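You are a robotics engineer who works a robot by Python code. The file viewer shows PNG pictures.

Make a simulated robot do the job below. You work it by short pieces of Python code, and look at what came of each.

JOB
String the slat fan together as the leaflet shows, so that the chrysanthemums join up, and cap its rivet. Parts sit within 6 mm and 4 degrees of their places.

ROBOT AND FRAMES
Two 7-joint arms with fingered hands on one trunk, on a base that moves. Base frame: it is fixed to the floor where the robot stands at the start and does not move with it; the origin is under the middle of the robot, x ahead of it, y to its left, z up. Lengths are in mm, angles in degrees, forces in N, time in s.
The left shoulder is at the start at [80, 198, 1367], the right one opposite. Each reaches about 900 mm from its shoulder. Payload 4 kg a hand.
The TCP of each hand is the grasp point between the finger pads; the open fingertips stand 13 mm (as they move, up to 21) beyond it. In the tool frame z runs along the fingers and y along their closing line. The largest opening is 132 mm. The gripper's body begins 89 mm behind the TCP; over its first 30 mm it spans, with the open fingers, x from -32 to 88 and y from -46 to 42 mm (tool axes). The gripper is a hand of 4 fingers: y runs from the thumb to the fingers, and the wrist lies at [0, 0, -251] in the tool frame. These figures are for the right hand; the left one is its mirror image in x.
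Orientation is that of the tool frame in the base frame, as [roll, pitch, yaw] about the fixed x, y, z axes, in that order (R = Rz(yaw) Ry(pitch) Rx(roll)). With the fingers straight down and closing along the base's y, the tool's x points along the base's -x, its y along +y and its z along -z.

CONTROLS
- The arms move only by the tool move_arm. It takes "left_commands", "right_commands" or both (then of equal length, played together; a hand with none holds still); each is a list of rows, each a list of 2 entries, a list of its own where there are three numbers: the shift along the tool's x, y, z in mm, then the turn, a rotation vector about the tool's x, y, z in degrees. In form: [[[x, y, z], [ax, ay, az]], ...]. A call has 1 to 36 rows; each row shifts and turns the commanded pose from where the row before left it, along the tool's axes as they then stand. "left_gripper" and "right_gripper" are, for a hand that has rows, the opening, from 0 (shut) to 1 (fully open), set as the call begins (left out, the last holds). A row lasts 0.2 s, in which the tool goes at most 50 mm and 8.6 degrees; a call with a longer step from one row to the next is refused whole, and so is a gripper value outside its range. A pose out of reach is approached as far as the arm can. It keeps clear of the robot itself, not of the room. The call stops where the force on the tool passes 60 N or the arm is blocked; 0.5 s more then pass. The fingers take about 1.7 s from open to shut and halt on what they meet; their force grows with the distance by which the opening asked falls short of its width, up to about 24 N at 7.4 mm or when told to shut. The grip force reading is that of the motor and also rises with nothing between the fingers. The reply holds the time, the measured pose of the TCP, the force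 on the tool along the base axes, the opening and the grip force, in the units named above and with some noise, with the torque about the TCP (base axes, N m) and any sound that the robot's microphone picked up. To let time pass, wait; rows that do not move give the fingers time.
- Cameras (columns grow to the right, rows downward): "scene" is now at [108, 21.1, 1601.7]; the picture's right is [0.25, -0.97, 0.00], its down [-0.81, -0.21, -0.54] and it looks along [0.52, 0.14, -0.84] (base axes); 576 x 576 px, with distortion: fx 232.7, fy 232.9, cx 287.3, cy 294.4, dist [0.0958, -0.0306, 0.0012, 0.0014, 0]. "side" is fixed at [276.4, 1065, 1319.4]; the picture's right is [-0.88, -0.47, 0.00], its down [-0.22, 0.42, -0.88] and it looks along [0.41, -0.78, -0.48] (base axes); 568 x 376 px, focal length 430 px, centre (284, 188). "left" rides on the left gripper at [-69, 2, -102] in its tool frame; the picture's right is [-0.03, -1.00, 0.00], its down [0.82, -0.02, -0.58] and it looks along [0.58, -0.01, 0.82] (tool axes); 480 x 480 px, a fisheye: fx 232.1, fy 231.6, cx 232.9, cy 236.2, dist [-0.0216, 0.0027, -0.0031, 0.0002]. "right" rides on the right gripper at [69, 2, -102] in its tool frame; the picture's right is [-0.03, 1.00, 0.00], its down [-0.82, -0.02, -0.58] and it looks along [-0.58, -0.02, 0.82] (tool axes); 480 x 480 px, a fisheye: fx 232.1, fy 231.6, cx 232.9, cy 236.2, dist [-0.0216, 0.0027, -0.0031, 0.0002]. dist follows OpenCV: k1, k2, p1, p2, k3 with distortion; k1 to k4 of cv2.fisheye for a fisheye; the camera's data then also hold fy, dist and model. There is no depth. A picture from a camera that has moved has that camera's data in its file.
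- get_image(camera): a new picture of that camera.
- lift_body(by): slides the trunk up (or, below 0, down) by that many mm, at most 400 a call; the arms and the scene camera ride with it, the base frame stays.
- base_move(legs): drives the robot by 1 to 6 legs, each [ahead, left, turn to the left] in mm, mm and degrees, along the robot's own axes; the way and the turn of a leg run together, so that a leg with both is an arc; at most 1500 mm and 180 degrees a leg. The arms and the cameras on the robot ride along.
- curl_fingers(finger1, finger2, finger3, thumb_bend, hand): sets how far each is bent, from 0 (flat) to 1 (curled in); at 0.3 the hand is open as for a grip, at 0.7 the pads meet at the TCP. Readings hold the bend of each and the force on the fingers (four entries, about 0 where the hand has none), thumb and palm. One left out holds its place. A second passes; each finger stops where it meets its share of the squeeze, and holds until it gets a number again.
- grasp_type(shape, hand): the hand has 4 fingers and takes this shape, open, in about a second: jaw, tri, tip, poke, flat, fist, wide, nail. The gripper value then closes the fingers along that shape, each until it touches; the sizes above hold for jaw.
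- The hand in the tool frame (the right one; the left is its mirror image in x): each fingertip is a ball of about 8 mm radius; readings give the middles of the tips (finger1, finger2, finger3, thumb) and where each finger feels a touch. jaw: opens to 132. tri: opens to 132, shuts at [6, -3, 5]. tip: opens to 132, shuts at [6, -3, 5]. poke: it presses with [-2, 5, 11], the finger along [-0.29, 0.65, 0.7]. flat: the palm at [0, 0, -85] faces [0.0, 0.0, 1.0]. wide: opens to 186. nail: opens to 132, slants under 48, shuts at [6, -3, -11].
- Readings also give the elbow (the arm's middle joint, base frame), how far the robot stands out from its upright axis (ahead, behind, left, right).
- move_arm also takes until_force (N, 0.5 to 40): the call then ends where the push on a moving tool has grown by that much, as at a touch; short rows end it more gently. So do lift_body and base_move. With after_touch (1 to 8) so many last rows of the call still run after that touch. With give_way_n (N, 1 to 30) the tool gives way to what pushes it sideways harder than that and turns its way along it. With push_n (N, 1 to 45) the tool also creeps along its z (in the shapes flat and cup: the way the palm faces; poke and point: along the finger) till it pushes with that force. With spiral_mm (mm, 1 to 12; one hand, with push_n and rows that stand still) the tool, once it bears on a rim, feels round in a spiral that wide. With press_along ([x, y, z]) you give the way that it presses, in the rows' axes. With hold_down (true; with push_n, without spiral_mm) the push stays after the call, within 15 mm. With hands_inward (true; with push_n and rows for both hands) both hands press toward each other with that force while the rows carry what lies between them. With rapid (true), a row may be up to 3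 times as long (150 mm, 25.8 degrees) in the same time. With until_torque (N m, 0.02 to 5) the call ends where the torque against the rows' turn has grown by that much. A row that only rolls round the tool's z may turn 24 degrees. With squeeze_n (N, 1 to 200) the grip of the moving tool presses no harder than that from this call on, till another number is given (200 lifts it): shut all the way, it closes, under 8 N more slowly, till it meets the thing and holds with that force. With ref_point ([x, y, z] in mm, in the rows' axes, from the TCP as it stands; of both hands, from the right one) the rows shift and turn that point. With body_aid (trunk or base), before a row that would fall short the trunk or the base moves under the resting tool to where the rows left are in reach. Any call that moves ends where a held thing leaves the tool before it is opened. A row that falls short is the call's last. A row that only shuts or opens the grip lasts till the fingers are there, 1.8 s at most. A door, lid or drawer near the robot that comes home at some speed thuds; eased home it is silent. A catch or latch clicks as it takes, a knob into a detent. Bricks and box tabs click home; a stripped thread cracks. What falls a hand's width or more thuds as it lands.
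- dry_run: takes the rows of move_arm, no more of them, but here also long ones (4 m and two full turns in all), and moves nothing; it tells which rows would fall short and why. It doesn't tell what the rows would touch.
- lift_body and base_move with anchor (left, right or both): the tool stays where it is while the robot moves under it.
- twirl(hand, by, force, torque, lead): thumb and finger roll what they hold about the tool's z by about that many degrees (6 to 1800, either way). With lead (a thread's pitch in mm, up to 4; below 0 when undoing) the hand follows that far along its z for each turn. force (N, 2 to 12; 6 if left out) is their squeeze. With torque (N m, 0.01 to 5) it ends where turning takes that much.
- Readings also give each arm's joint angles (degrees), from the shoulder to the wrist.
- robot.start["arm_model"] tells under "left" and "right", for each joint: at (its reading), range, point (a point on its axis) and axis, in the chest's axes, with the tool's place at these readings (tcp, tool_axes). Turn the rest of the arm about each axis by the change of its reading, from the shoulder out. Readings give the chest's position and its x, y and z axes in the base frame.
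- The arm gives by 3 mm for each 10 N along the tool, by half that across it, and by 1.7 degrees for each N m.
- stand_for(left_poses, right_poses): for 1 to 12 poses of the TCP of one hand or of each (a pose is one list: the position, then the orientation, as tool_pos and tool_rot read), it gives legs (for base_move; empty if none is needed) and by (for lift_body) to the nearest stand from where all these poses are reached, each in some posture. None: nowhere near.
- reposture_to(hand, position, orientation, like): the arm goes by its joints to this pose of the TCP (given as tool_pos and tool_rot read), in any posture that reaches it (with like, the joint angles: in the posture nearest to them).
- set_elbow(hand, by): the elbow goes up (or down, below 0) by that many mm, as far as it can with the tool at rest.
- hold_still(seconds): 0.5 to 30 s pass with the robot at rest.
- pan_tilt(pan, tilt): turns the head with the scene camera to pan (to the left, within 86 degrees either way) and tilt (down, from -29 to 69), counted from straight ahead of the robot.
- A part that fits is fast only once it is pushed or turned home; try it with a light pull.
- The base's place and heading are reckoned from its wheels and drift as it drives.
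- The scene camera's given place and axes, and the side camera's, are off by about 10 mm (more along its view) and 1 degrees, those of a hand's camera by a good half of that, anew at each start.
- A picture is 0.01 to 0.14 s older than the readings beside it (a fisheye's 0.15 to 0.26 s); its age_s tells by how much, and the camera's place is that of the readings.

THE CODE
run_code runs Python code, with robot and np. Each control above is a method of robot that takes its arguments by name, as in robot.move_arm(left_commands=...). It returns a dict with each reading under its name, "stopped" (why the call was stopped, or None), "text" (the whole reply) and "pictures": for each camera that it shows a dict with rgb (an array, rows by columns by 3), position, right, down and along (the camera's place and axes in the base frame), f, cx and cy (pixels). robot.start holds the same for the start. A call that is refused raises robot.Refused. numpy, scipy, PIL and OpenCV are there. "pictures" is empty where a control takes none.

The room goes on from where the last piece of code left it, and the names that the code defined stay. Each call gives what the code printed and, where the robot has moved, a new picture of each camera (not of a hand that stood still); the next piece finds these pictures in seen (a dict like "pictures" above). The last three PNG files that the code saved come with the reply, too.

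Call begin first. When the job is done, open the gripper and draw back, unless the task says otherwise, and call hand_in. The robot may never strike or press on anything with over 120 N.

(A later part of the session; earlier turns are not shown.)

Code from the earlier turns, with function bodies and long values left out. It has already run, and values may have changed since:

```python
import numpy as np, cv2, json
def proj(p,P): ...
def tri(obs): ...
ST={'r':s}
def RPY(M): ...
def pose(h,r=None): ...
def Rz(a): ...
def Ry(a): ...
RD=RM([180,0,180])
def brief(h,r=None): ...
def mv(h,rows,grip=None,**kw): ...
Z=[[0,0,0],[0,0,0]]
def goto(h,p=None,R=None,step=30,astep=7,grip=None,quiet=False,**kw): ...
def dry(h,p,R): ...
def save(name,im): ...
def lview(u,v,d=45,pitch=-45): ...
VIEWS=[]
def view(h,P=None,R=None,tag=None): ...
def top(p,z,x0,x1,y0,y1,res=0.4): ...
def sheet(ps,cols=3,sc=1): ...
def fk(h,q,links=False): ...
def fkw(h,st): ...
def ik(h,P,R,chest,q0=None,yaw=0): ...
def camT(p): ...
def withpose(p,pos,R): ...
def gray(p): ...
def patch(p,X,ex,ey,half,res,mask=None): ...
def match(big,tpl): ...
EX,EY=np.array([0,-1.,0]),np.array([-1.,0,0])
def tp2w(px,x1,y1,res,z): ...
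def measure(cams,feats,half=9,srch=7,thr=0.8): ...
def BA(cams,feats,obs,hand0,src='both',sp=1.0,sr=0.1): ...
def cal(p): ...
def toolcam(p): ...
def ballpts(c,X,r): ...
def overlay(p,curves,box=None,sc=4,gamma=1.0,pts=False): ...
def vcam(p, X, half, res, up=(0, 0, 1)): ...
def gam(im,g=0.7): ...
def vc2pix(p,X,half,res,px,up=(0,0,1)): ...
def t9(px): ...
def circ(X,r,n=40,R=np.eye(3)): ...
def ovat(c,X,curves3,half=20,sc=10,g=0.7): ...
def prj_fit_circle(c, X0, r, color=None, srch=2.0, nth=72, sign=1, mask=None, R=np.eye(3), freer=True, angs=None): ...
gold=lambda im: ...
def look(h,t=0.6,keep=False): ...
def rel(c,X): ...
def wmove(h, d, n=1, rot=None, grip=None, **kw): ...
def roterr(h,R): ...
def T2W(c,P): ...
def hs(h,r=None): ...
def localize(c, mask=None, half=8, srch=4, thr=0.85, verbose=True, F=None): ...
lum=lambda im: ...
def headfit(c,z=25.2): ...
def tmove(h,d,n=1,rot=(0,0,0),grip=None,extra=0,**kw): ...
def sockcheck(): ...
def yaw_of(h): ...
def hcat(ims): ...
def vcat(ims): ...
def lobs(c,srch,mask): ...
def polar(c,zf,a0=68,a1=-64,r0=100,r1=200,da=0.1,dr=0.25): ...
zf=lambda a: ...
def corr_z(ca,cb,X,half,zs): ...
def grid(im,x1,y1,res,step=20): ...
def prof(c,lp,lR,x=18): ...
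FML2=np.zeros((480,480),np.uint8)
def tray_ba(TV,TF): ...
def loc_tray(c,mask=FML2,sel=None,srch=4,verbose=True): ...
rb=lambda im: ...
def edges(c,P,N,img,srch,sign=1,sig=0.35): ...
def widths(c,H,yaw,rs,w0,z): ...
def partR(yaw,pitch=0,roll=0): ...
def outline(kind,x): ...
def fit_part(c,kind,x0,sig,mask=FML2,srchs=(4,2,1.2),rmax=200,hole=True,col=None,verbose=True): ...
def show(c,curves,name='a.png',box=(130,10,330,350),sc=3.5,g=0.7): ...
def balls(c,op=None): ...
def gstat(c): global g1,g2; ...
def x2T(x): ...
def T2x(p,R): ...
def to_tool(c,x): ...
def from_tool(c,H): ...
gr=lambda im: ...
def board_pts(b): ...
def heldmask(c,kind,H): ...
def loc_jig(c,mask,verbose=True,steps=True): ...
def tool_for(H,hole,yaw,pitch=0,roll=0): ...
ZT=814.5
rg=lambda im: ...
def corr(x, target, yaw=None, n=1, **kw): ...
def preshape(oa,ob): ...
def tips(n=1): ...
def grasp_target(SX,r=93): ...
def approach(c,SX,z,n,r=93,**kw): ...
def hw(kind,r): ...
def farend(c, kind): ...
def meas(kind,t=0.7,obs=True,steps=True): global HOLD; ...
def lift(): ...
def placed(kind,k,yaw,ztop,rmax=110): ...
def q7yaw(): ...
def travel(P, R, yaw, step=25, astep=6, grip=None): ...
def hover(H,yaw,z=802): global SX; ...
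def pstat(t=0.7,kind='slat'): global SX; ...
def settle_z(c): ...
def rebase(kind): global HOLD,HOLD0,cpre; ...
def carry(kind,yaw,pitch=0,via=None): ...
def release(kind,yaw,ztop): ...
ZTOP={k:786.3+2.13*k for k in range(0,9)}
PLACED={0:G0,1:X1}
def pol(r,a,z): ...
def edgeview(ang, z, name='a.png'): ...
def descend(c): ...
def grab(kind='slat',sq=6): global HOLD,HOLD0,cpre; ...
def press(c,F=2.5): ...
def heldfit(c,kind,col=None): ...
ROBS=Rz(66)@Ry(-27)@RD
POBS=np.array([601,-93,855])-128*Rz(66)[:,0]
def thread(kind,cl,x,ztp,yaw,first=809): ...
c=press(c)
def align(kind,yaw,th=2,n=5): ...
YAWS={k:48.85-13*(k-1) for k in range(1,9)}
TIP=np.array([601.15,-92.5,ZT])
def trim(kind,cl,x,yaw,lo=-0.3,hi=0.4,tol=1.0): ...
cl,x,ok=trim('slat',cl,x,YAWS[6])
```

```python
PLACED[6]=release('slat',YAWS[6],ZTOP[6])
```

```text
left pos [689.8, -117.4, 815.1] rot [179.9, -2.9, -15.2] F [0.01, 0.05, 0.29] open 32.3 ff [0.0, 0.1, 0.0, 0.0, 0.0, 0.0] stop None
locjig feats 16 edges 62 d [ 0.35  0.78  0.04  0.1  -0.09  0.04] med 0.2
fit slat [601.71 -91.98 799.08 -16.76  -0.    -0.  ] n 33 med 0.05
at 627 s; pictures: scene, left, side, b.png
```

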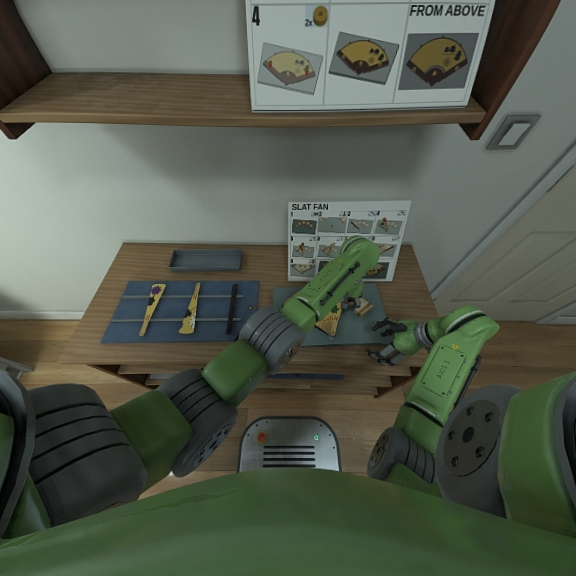

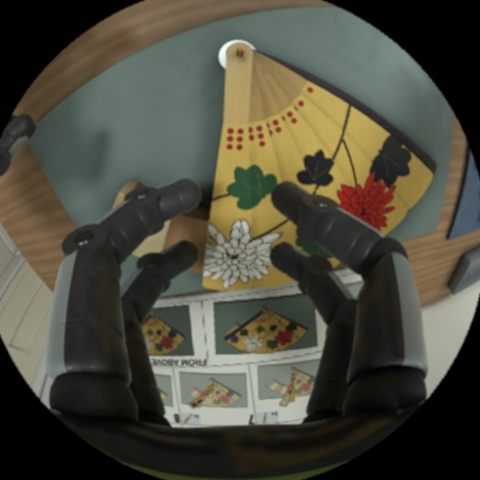

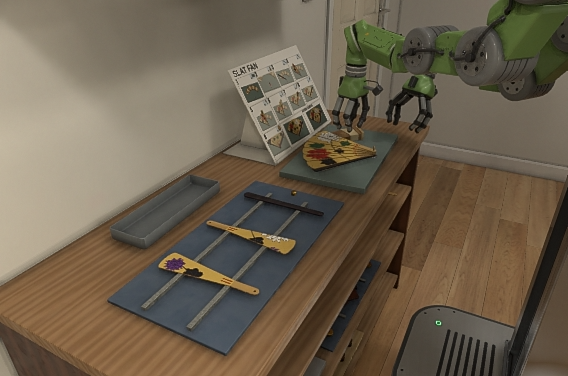

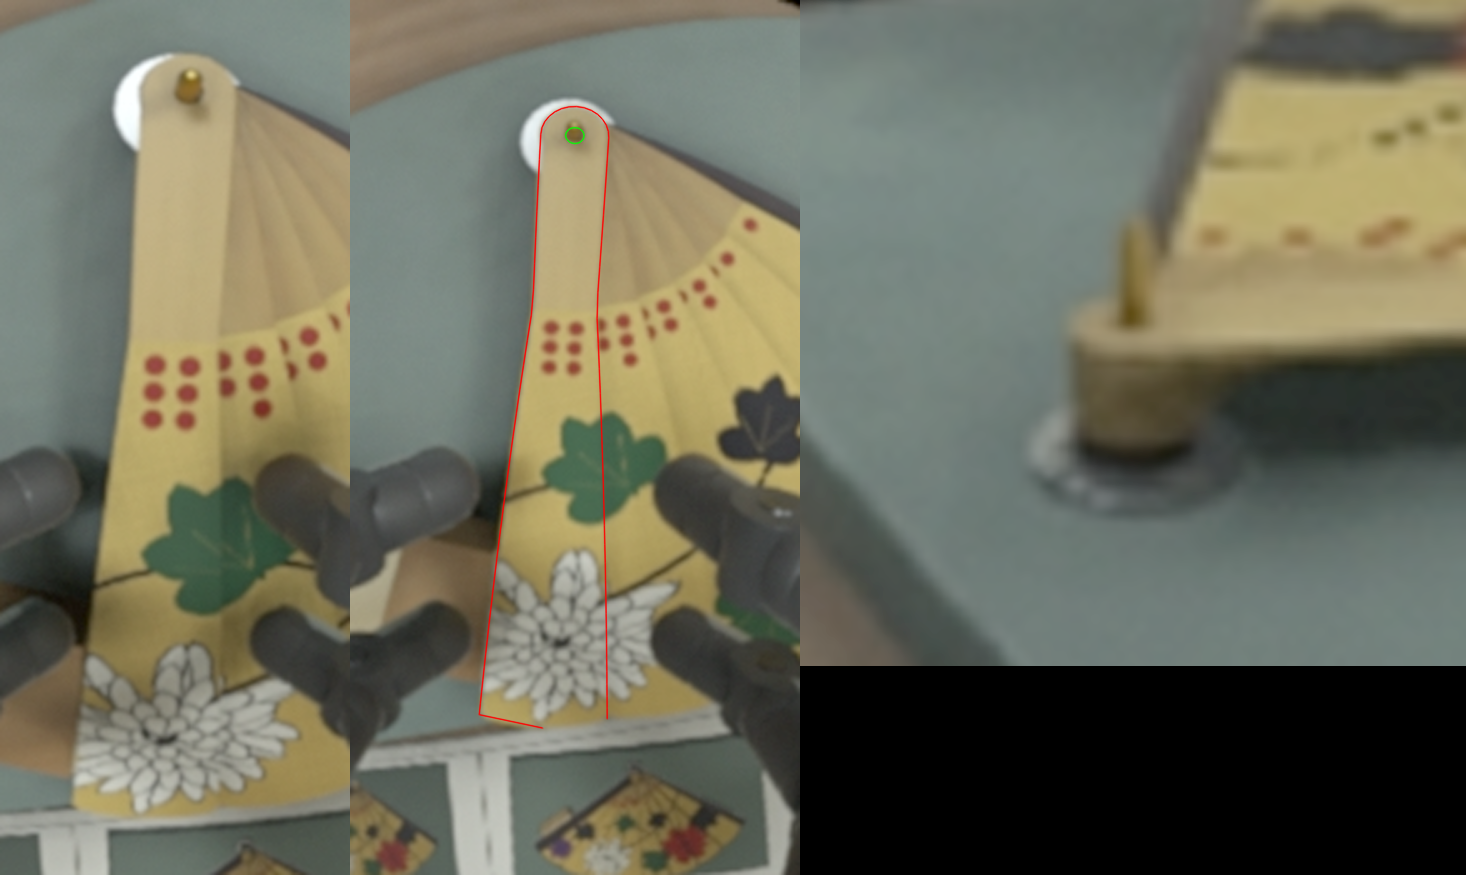

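```python
co=look('right',0.5)
cl=edgeview(-24.3,799)
save('a.png',hcat([gam(vcam(co,pol(140,-24.3,799),50,0.16)),gam(vcam(cl,pol(140,-24.3,799),40,0.12))]))
```

```text
left t 629.5 pos [718.1, -145.3, 861.1] rot [-179.8, -25.1, 0.6] F [0.4, -0.2, 0.4] open 33.9 gf 0.1 stopped None
   q [-49.0, 21.8, 41.5, 31.2, 8.6, -93.6, -11.2]
locjig feats 6 edges 32 d [-0.69 -0.51  0.19  0.01 -0.09  0.  ] med 0.14
at 630 s; pictures: scene, left, side, a.png
```

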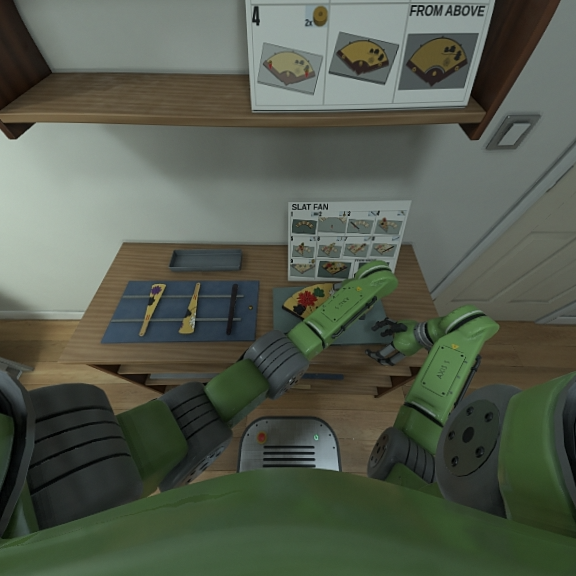

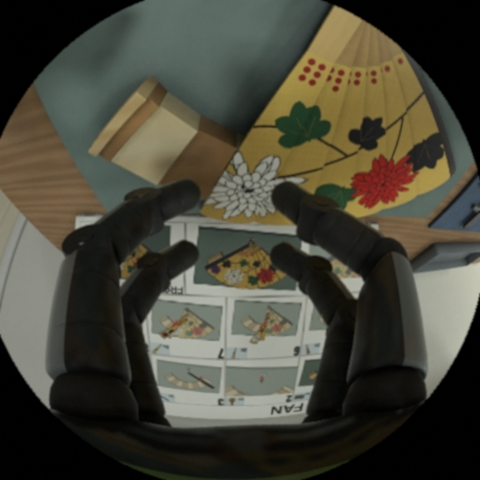

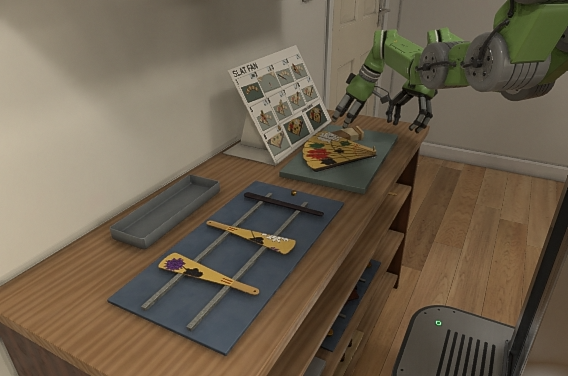

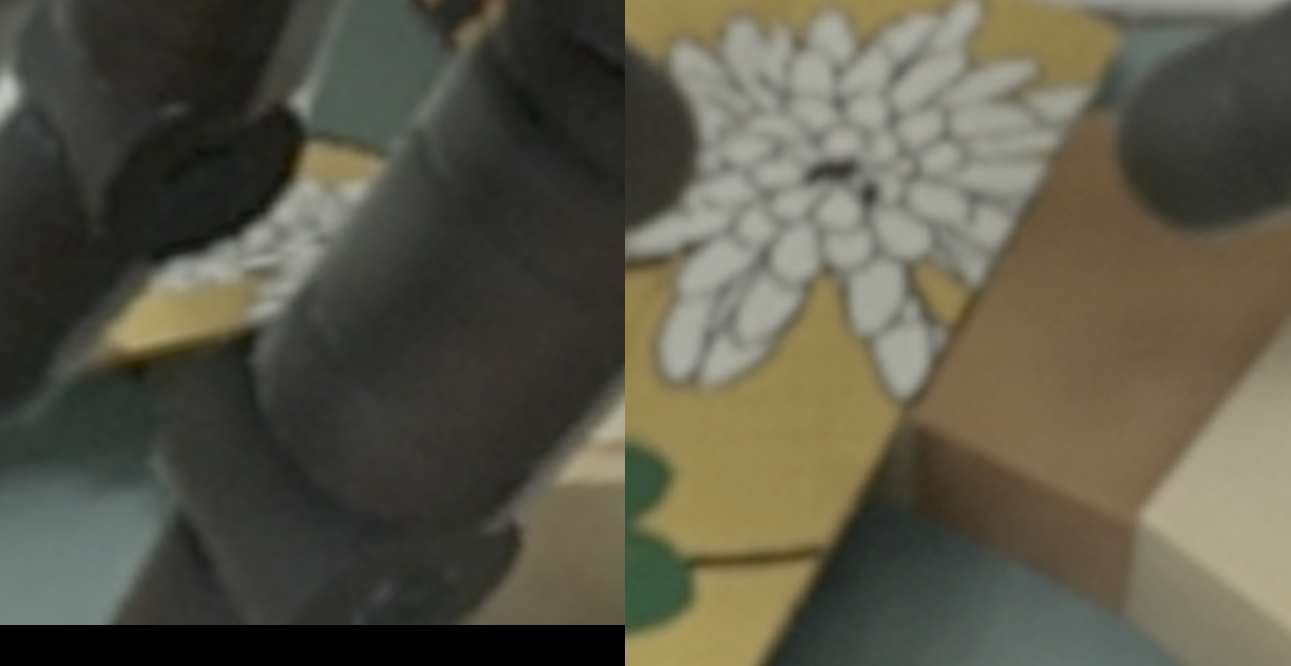

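```python
def stereo(ca,cb,X,half=7,mask=FML2):
    X=np.array(X,float)
    for it in range(3):
        a=patch(ca,X,EX,EY,half,0.4,mask); b_=patch(cb,X,EX,EY,half+4,0.4)
        if a is None or b_ is None or patch(cb,X,EX,EY,half,0.4,mask) is None: return None
        d,sc=match(b_,a)
        if d is None or sc<0.8: return None
        X,e=tri([(ca,proj(ca,X)[0]),(cb,proj(cb,X+0.4*(d[0]*EX+d[1]*EY))[0])])
    return X,e[0],round(sc,2)
ca=loc_jig(cal(VIEWS[-1]),FML2,steps=False); cb=cl; print(ca['position'],cb['position'])
for nm,r,a,z in [('s6 dots',57,-16.7,799),('s5 dots',57,-1,797),('s4 dots',55,12,795),('s6 leaf',95,-12.5,799),('s5 leaf',95,-4,797),('s6 flower',135,-18,799),('s6 flower R',150,-21,799),('s6 flower L',165,-13,799),('s6 flower',180,-19,799),('s5 flower',160,-5,797),('s4 leaf',95,14,795),('s3 leaf',100,23,792.7),('s3 flower',160,24,792.7),('s2 flower',160,35,790.6)]:
    print(nm,r,z,stereo(ca,cb,pol(r,a,z),6))
```

```text
locjig feats 16 edges 62 d [ 0.35  0.78  0.04  0.1  -0.09  0.04] med 0.2
[ 621.18 -101.22  950.11] [ 620.49 -150.56  919.47]
s6 dots 57 799 (array([ 655.39, -109.13,  799.19]), 0.0, 0.99)
s5 dots 57 797 (array([657.69, -93.79, 797.63]), 0.0, 0.92)
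s4 dots 55 795 (array([654.53, -81.38, 795.42]), 0.0, 0.9)
s6 leaf 95 799 None
s5 leaf 95 797 None
s6 flower 135 799 None
s6 flower R 150 799 None
s6 flower L 165 799 None
s6 flower 180 799 None
s5 flower 160 797 None
s4 leaf 95 795 None
s3 leaf 100 792.7 (array([692.93, -53.67, 792.62]), 0.0, 0.93)
s3 flower 160 792.7 None
s2 flower 160 790.6 None
at 630 s; pictures: none, as the robot has not moved
```

```python
for nm,r,a,z in [('s6 leaf',95,-13.5,799),('s5 leaf',95,-4,797),('s6 flower',135,-18,799),('s6 flower R',150,-20.5,799),('s6 flower L',150,-14,799),('s6 flower L',165,-13,799),('s6 flower',175,-19,799),('s5 flower',160,-5,797),('s5 flower',175,-5.5,797),('s3 flower',150,24,792.7),('s2 flower',150,35,790.6)]:
    print(nm,r,z,stereo(ca,cb,pol(r,a,z),6,None))
```

```text
s6 leaf 95 799 (array([ 693.55, -115.  ,  798.63]), 0.0, 0.99)
s5 leaf 95 797 None
s6 flower 135 799 (array([ 728.92, -134.32,  799.11]), 0.1, 0.94)
s6 flower R 150 799 (array([ 741.  , -145.17,  799.78]), 0.0, 0.94)
s6 flower L 150 799 (array([ 746.28, -129.  ,  799.14]), 0.0, 0.95)
s6 flower L 165 799 (array([ 761.05, -129.72,  799.55]), 0.0, 0.98)
s6 flower 175 799 (array([ 765.77, -149.53,  799.67]), 0.0, 0.85)
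s5 flower 160 797 None
s5 flower 175 797 None
s3 flower 150 792.7 None
s2 flower 150 790.6 (array([723.3 ,  -6.61, 790.38]), 0.2, 0.89)
at 630 s; pictures: none, as the robot has not moved
```

```python
wmove('left',[0,0,880-pose('left')[0][2]],2)
travel([690,250,880],Rz(250)@RD,250,step=35,astep=8)
R=Rz(66)@Ry(-30)@RD; P=np.array([738,-160,848.]); print(dry('right',P+[-100,-40,25],R),dry('right',P,R))
goto('right',P+[-100,-40,25],R,step=20,grip=1.0); goto('right',P,R,step=15)
co=look('right',0.8,True); co=localize(co)
save('a.png',gam(vcam(co,pol(150,-24.3,799),60,0.1)))
```

```text
left t 634.0 pos [688.9, 250.7, 881.7] rot [179.9, 0.1, 70.1] F [0.3, -0.5, -0.2] open 33.9 gf 0.0 stopped None
   q [-0.7, -15.4, 80.9, 37.6, 46.6, -129.2, 27.3]
every row is in reach
right fingertips at the last pose, as now bent (base frame): [[596.0, -195.0, 860.0], [609.0, -166.0, 877.0], [684.0, -199.0, 877.0], [672.0, -228.0, 859.0]] every row is in reach
right fingertips at the last pose, as now bent (base frame): [[696.0, -155.0, 835.0], [709.0, -126.0, 852.0], [784.0, -159.0, 852.0], [772.0, -188.0, 834.0]]
right t 636.0 pos [638.8, -200.0, 872.0] rot [179.8, 29.7, -113.8] F [-0.6, 0.2, -0.6] open 129.6 gf 0.1 stopped None
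right t 638.0 pos [739.2, -159.3, 849.9] rot [179.8, 29.7, -114.2] F [-0.6, -0.3, -0.6] open 129.6 gf 0.1 stopped None
loc n 21 d [-1.24  0.36  0.19  0.06 -0.08  0.01] med 0.10534496356189038
at 639 s; pictures: scene, right, left, side, a.png
```

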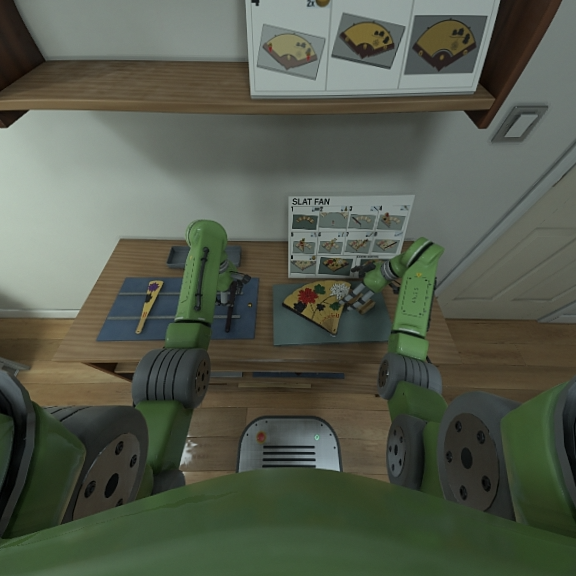

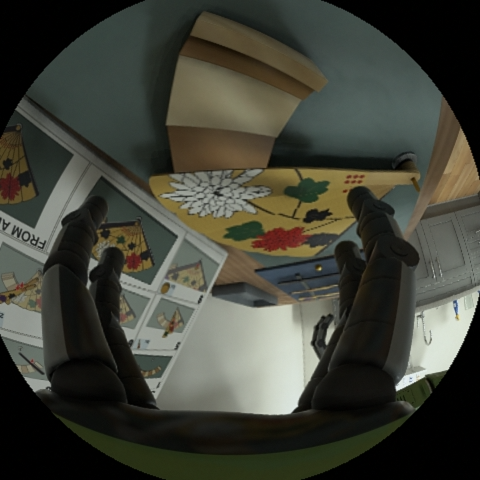

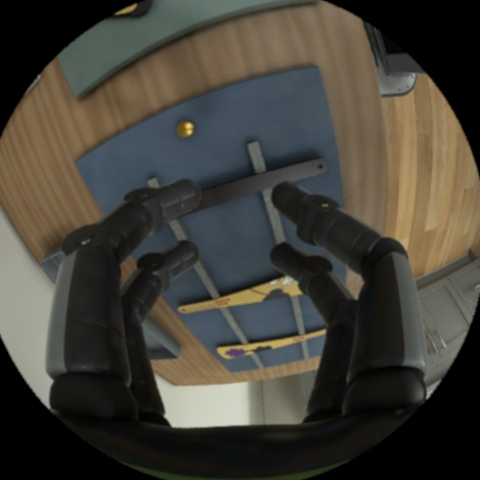

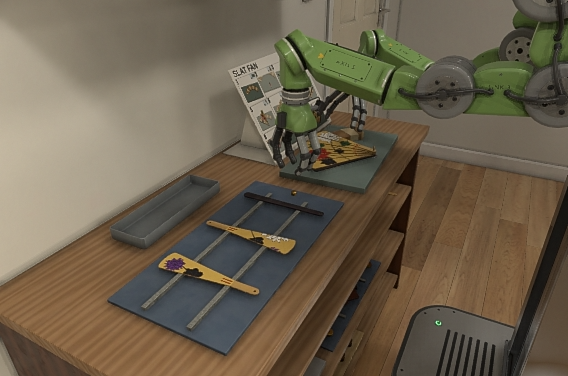

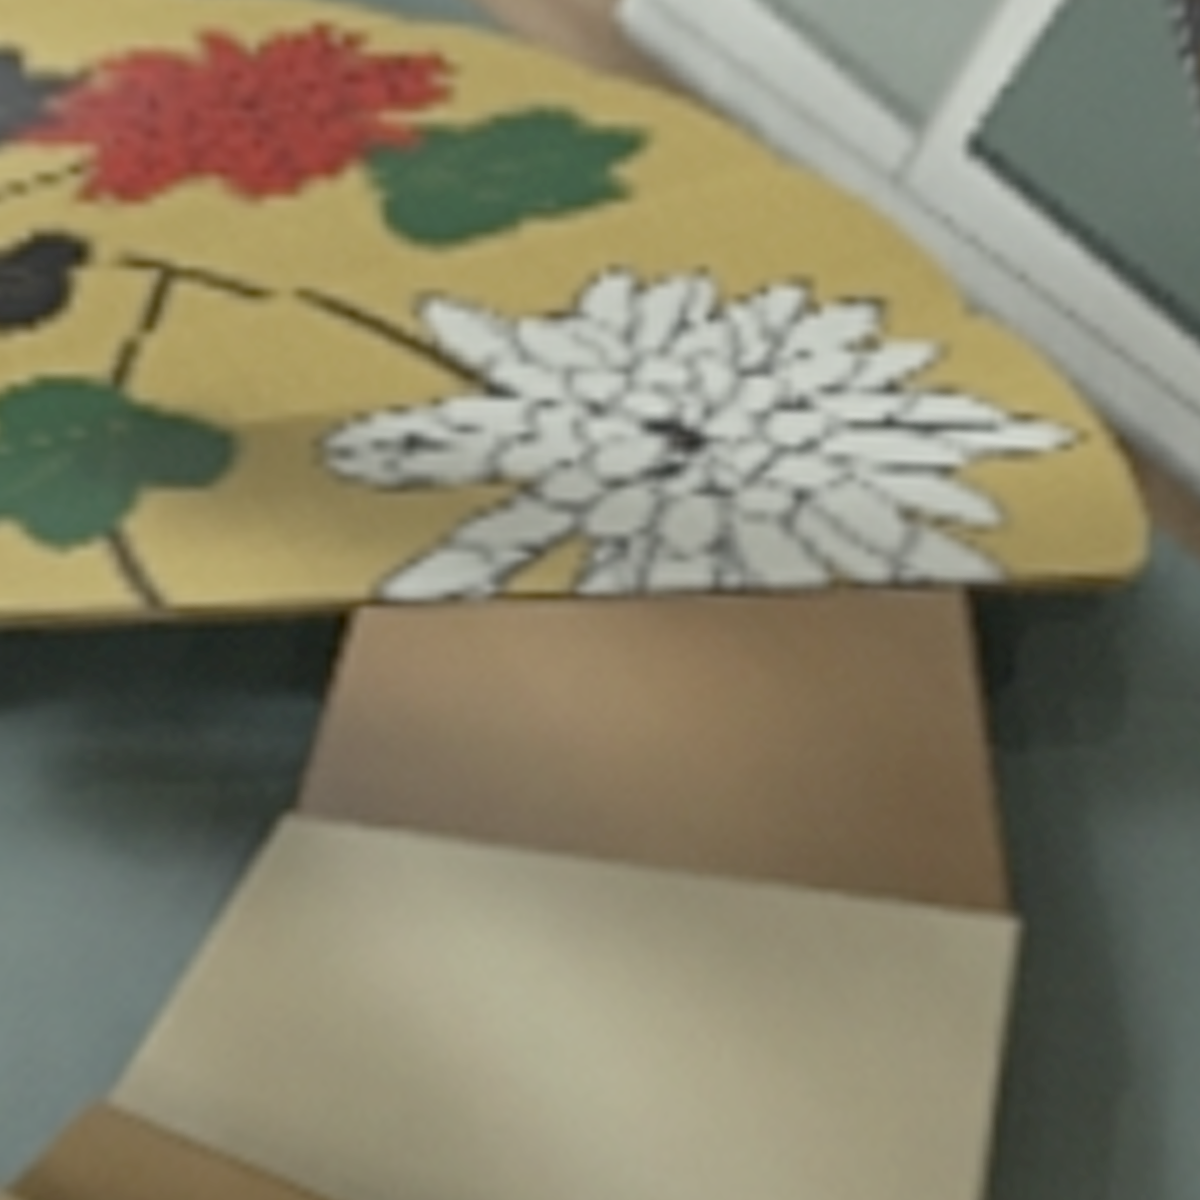

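```python
import inspect
print(pose('right')[0],RPY(pose('right')[1]),POBS,RPY(ROBS))
goto('right',[638,-200,875],ROBS,step=20)
goto('right',POBS,ROBS,step=20)
brief('left')
print(ST['r']['left_joint angles'])
```

```text
[ 738.8 -159.8  849.8] [ 179.9   29.7 -114.2] [ 548.94 -209.93  855.  ] [ 180.   27. -114.]
right t 640.7 pos [635.9, -200.7, 873.8] rot [-179.7, 27.1, -113.9] F [-0.2, 0.2, -0.1] open 129.6 gf 0.1 stopped None
right t 642.2 pos [550.9, -207.6, 856.8] rot [180.0, 26.9, -114.2] F [-0.5, 0.4, -0.1] open 129.6 gf 0.0 stopped None
left t 642.2 pos [688.5, 251.0, 882.2] rot [180.0, 0.0, 70.1] F [0.1, 0.8, 0.2] open 33.9 gf 0.0 stopped None
[-0.7, -16.7, 88.5, 29.9, 45.1, -127.0, 25.8]
at 642 s; pictures: scene, right, side
```

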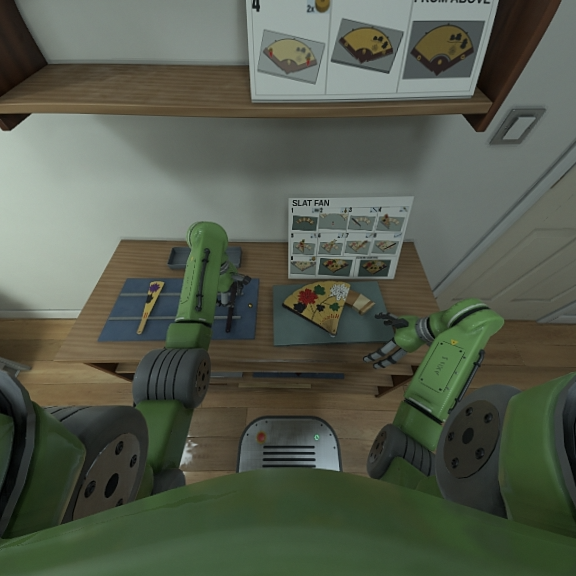

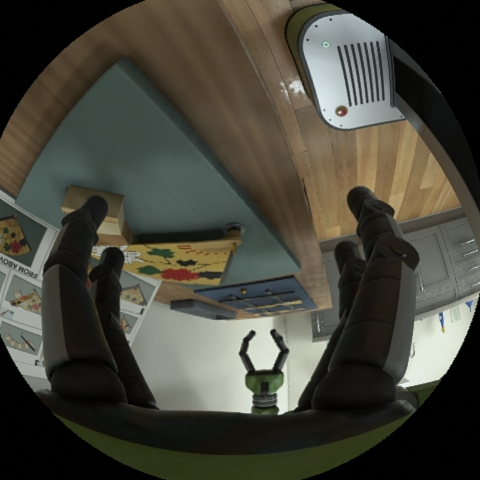

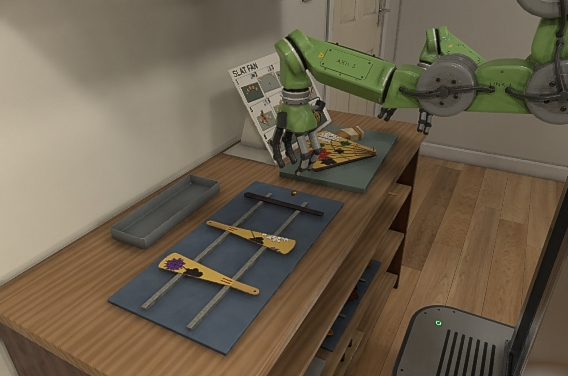

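```python
mv('right',[Z]*4,0.5)
print(q7yaw())
c=hover([820,420],180)
```

```text
250.1
left t 648.4 pos [725.2, 420.1, 857.4] rot [-179.8, 0.0, -180.0] F [-0.1, -0.1, 0.8] open 33.9 gf 0.2 stopped None
   q [19.2, 5.5, 76.0, 12.0, 38.1, -114.5, 108.5]
left t 650.3 pos [728.5, 420.2, 801.8] rot [179.9, -0.2, 180.0] F [0.1, -0.8, 0.1] open 33.9 gf 0.0 stopped None
fit slat [820.27 421.05 778.42 180.52   0.     0.  ] n 55 med 0.07
[728.3 420.1 802.2] [179.8  -0.1 180. ]
at 652 s; pictures: scene, right, left, side, a.png
```

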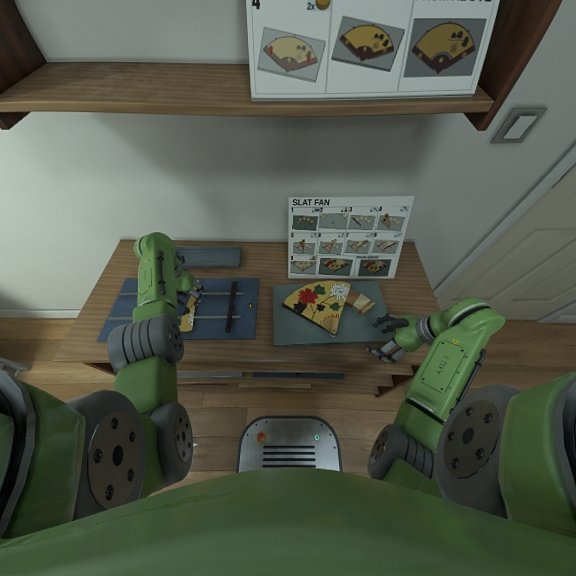

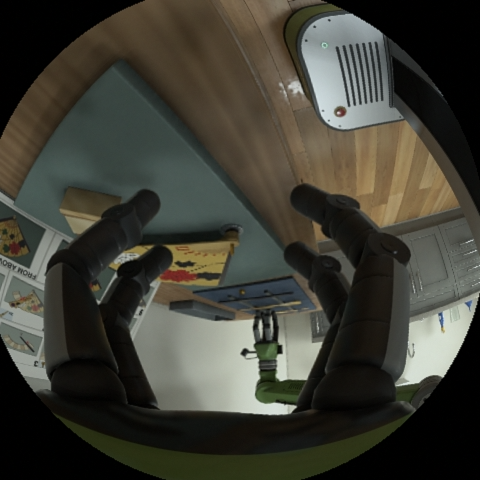

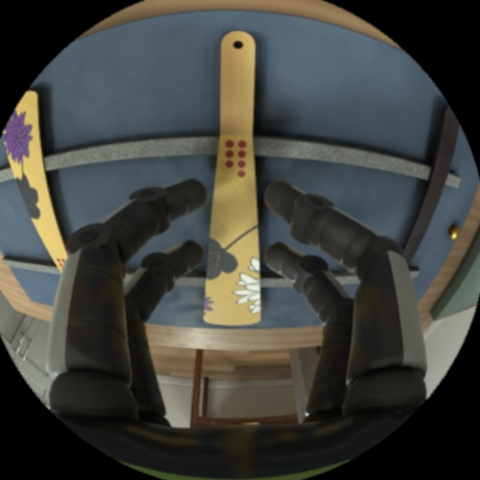

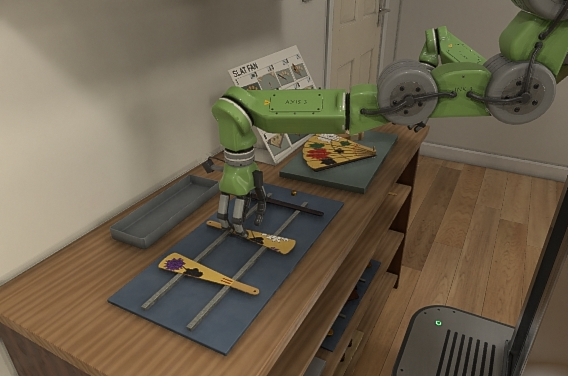

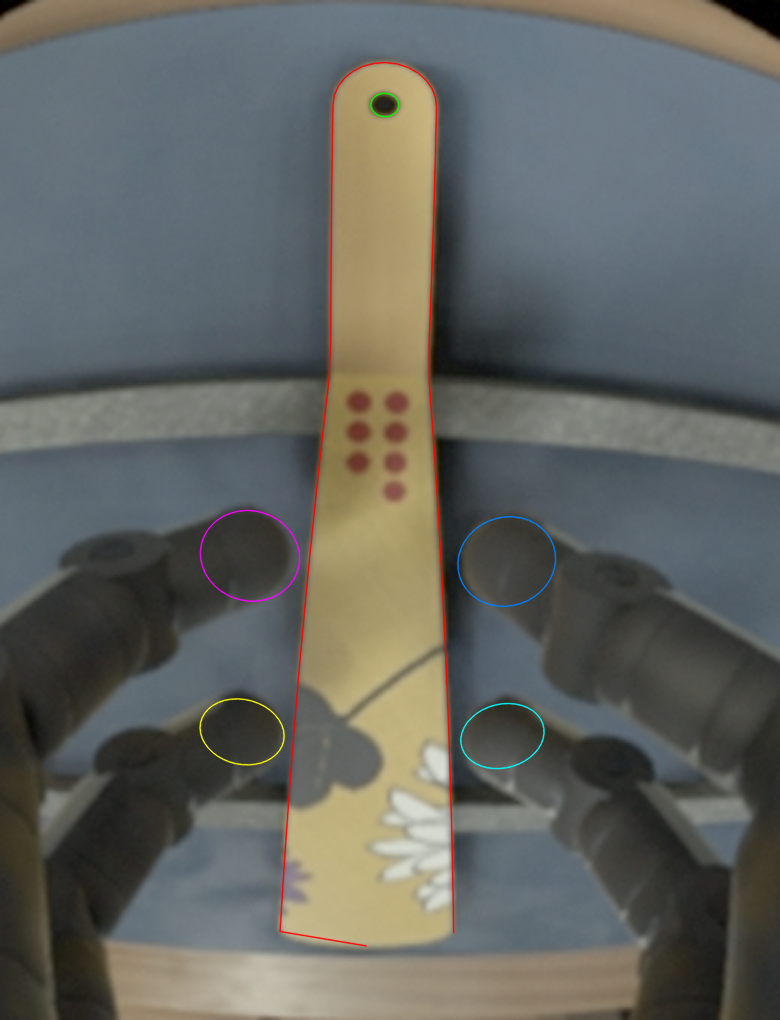

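```python
c=descend(c); c=press(c); ok=grab(); print(ok)
```

```text
left pos [726.9, 418.8, 795.3] rot [179.9, 0.3, -179.5] F [0.04, -0.2, 0.22] open 27.9 ff [0.1, 0.0, 0.0, 0.0, 0.1, 0.0] stop None
   fit [819.8  419.27 778.42 180.47  -0.     0.  ] rel [-92.81  -0.37  17.37] free z 16.19 lat err 0.09
left pos [727.1, 421.0, 785.5] rot [179.9, 0.3, -179.5] F [-0.18, -0.08, -0.18] open 27.9 ff [0.0, 0.0, 0.0, 0.0, 0.0, 0.0] stop None
   fit [819.59 420.8  778.42 180.46  -0.    -0.  ] rel [-92.44  -1.02   7.57] free z 7.45 lat err -0.56
left pos [727.5, 419.6, 784.2] rot [179.9, 0.2, -179.5] F [-0.27, -0.52, 2.65] open 27.9 ff [0.0, 0.1, 3.7, 0.1, 0.0, 0.1] stop None
    left_touch: [-, -, [20.1, -23.2, 16.0], -]
   fit [820.97 419.89 778.42 180.46   0.     0.  ] rel [-93.45  -0.54   6.11] free z 4.29 lat err -0.08
left pos [727.0, 420.2, 781.6] rot [180.0, 0.1, -179.4] F [-0.16, -0.29, 2.87] open 23.5 ff [4.6, 6.1, 8.4, 0.0, 4.3, 0.0] stop None
    left_touch: [[-17.8, 10.5, 4.9], [18.7, 16.6, 6.6], [19.8, -16.9, 8.1], [-18.4, -11.3, 4.4]]
   fit [818.59 419.66 778.42 179.86  -0.    -0.  ] rel [-91.57  -1.5    3.34] free z 3.79 lat err 0.09
HOLD [-91.65  -1.51   3.57]
left pos [726.6, 420.7, 792.0] rot [180.0, 0.2, -179.4] F [-0.09, -0.33, -0.03] open 22.8 ff [3.2, 4.1, 4.3, 0.0, 3.1, 0.0] stop None
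    left_touch: [[-17.5, 11.2, 4.6], [19.1, 14.7, 5.4], [19.6, -14.7, 5.1], [-18.8, -10.5, 5.1]]
rebased [-91.83  -1.24   3.47] -0.7668785172056172
True
at 662 s; pictures: scene, left, side, b.png
```

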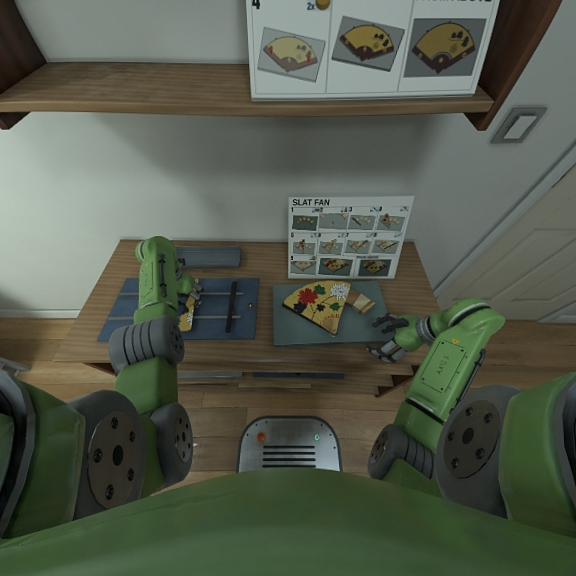

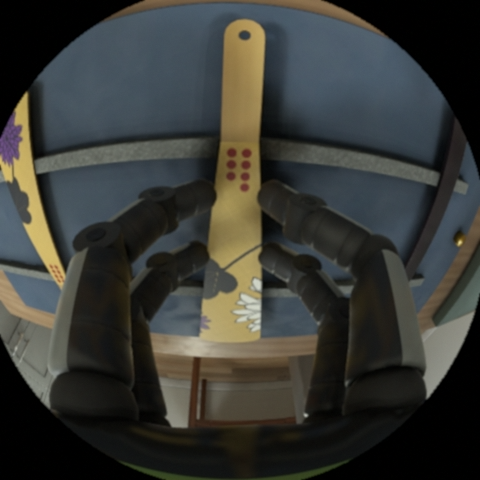

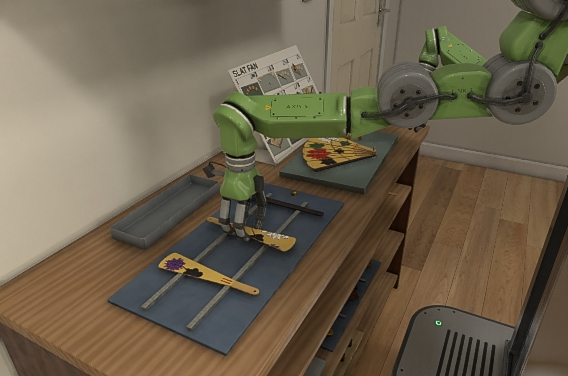

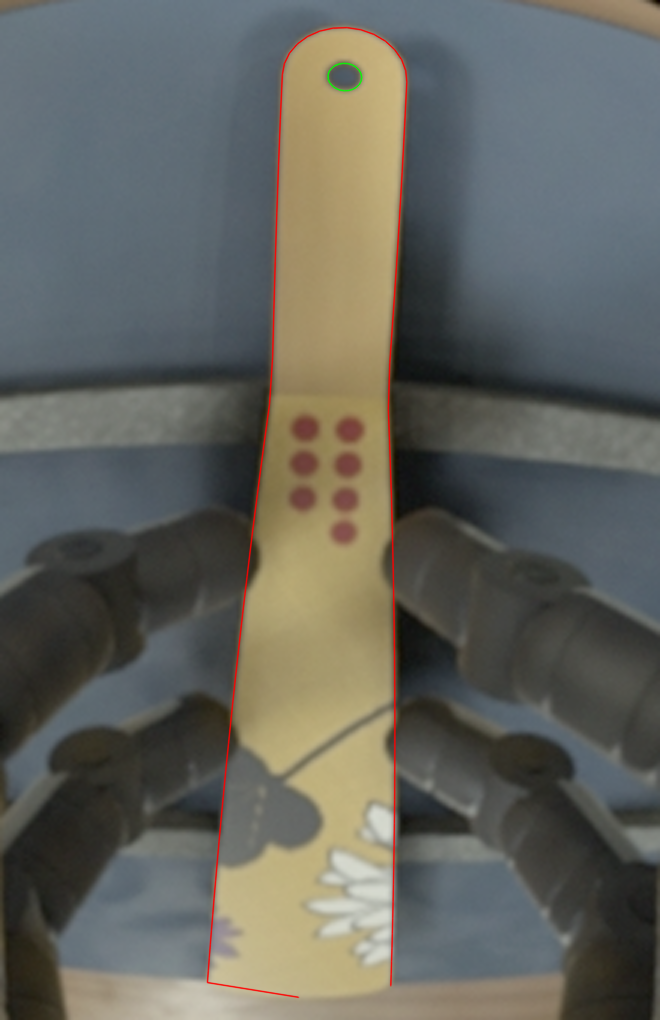

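```python
goto('right',[545,-225,855],ROBS,step=10)
carry('slat',YAWS[7],3.3); cl,x=align('slat',YAWS[7])
```

```text
right t 662.3 pos [544.4, -226.0, 854.5] rot [179.9, 27.0, -114.1] F [-0.2, 0.3, 0.5] open 65.9 gf 0.0 stopped None
left t 669.2 pos [689.8, 169.7, 866.2] rot [180.0, 0.1, 40.6] F [-0.2, 0.0, -0.2] open 22.8 gf 4.1 stopped None
   q [-11.5, -11.9, 76.4, 37.6, 45.7, -127.7, 7.5]
left t 672.8 pos [677.3, -138.0, 864.1] rot [179.7, -3.8, -28.5] F [0.2, -0.6, 0.6] open 21.8 gf 4.0 stopped None
   q [-43.7, 28.4, 41.6, 24.6, 35.0, -110.5, -39.2]
left t 674.4 pos [683.0, -136.6, 838.1] rot [-179.9, -3.9, -28.4] F [0.6, -0.1, -0.1] open 21.8 gf 4.4 stopped None
locjig feats 5 edges 47 d [-0.89 -0.02  0.87 -0.02 -0.02 -0.12] med 0.14
  part [602.55 -92.61 829.52 -29.29   3.36   0.15] hole-tip [ 1.4  -0.11 15.02] hold [-91.38  -0.67   3.5 ] tpz 839.3 far (array([-0.33,  0.33]), 0.53) F [-0.23, 0.11, 0.14] ff [3.6, 4.3, 4.5, 0.1, 3.5, 0.0] t 675.1
locjig feats 4 edges 45 d [ 0.22 -0.61  0.92  0.04 -0.22 -0.07] med 0.18
  part [601.98 -91.7  818.63 -29.1    3.51   0.29] hole-tip [0.83 0.8  4.13] hold [-91.37  -0.52   3.5 ] tpz 828.6 far (array([-0.08,  0.25]), 0.56) F [0.16, 0.23, 0.0] ff [3.7, 4.1, 4.2, 0.0, 3.4, 0.0] t 677.0
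locjig feats 4 edges 45 d [ 0.35 -0.47  0.95 -0.01 -0.17 -0.13] med 0.14
  part [602.12 -91.48 818.69 -29.12   3.48   0.22] hole-tip [0.97 1.02 4.19] hold [-91.4   -0.51   3.5 ] tpz 828.6 far (array([-0.09,  0.25]), 0.56) F [-0.15, 0.04, -0.26] ff [3.6, 4.1, 4.2, 0.0, 3.3, 0.0] t 678.2
locjig feats 4 edges 45 d [-0.02  0.3   0.59 -0.02 -0.04 -0.11] med 0.15
  part [601.34 -92.71 818.3  -29.17   3.38   0.15] hole-tip [ 0.19 -0.21  3.8 ] hold [-91.39  -0.55   3.5 ] tpz 828.1 far (array([-0.09,  0.24]), 0.56) F [0.19, -0.1, -0.13] ff [3.7, 4.1, 4.3, 0.0, 3.3, 0.0] t 679.5
at 680 s; pictures: scene, right, left, side, a.png
```

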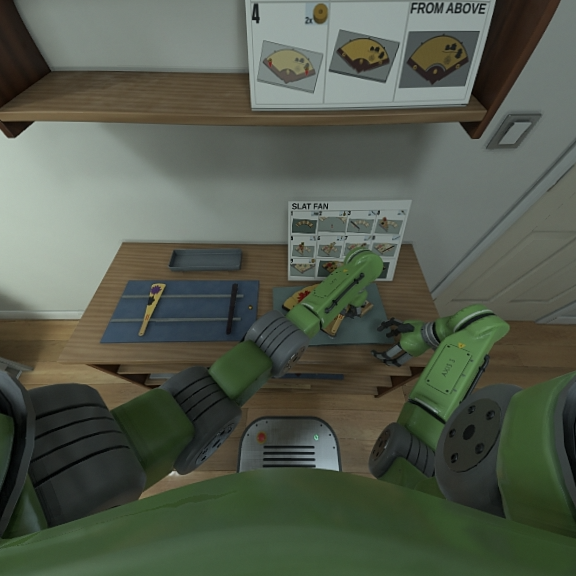

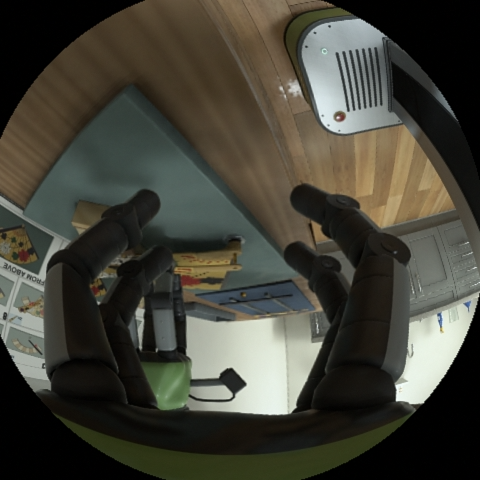

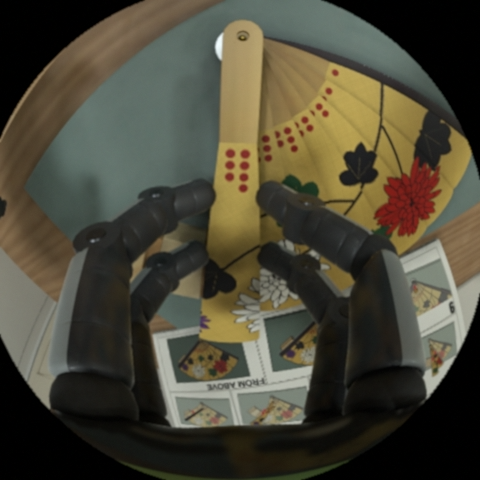

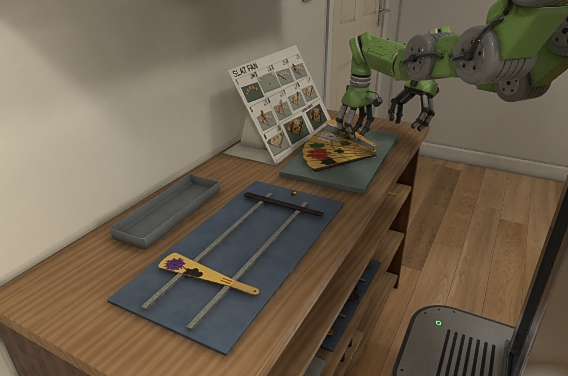

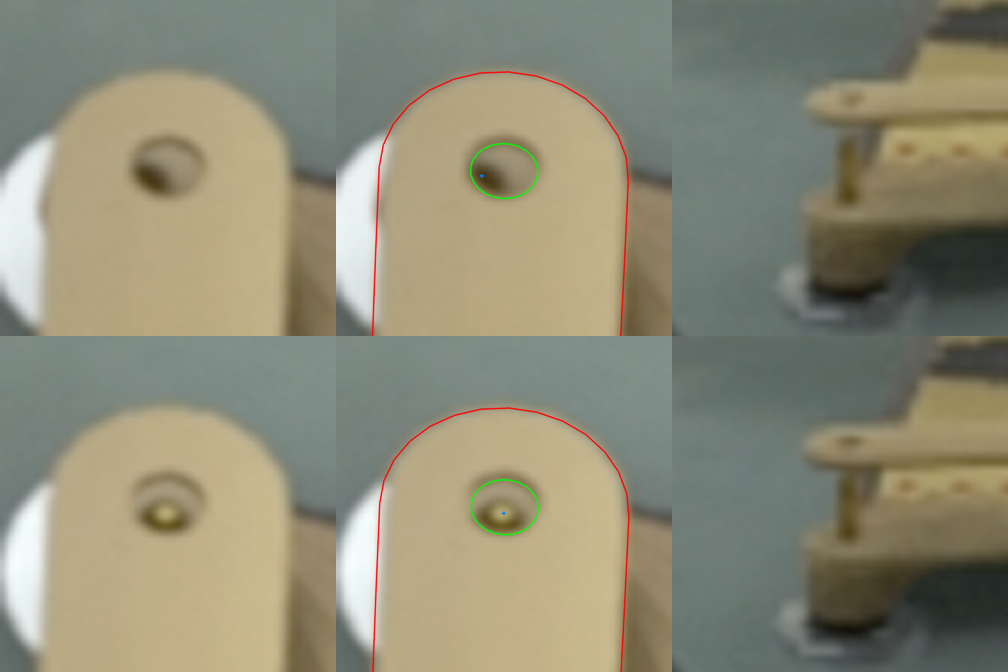

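```python
cl,x=thread('slat',cl,x,ZTOP[6]+17.8,YAWS[7],first=806); cl,x,ok=trim('slat',cl,x,YAWS[7]); print(ok,x)
```

```text
locjig feats 3 edges 43 d [-0.36 -1.09  0.3  -0.01 -0.07 -0.11] med 0.15
  part [601.02 -92.39 806.38 -29.25   3.4    0.17] hole-tip [-0.13  0.11 -8.12] hold [-91.38  -0.56   3.5 ] tpz 816.2 far (array([-0.1 ,  0.26]), 0.57) F [-0.08, 0.0, -0.17] ff [3.6, 4.0, 4.2, 0.1, 3.4, 0.0] t 681.8
True [601.02 -92.39 806.38 -29.25   3.4    0.17]
at 682 s; pictures: scene, left, side, c.png
```

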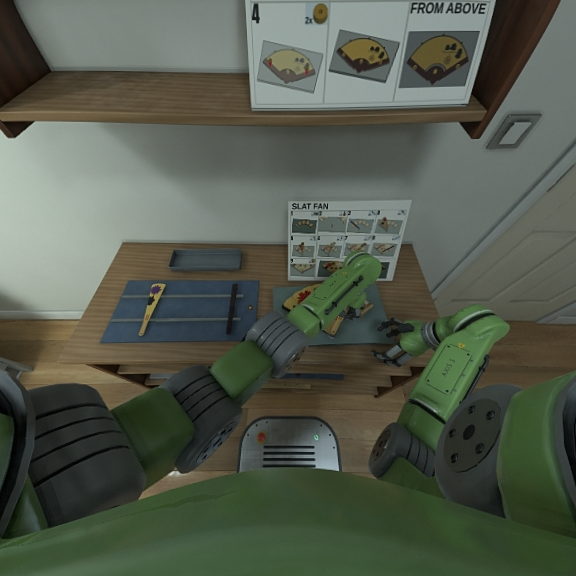

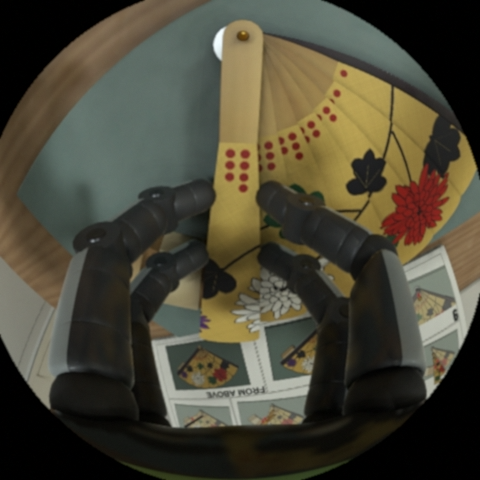

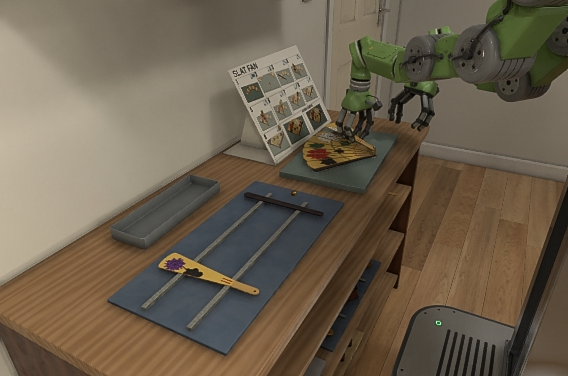

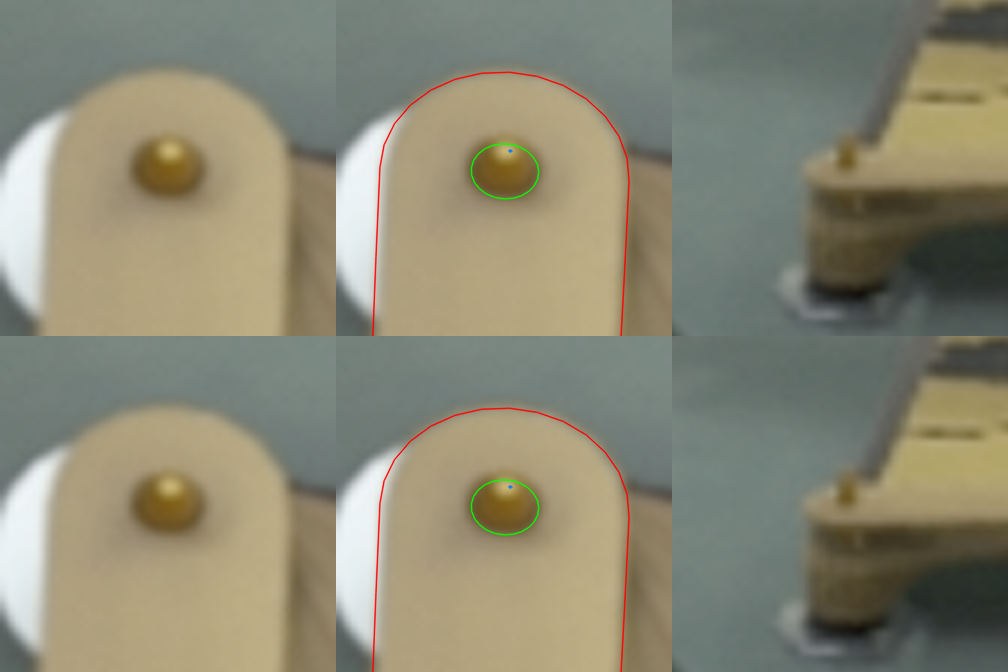

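```python
PLACED[7]=release('slat',YAWS[7],ZTOP[7]); print(PLACED[7])
```

```text
left pos [681.0, -135.2, 815.9] rot [-179.9, -3.9, -28.4] F [-0.26, -0.21, -0.04] open 32.0 ff [0.0, 0.1, 0.1, 0.0, 0.1, 0.0] stop None
locjig feats 5 edges 55 d [ 0.38  0.25 -0.23 -0.04 -0.05 -0.18] med 0.17
fit slat [601.55 -92.64 801.21 -29.36   0.     0.  ] n 31 med 0.08
[601.55 -92.64 801.21 -29.36   0.     0.  ]
at 686 s; pictures: scene, left, side, b.png
```

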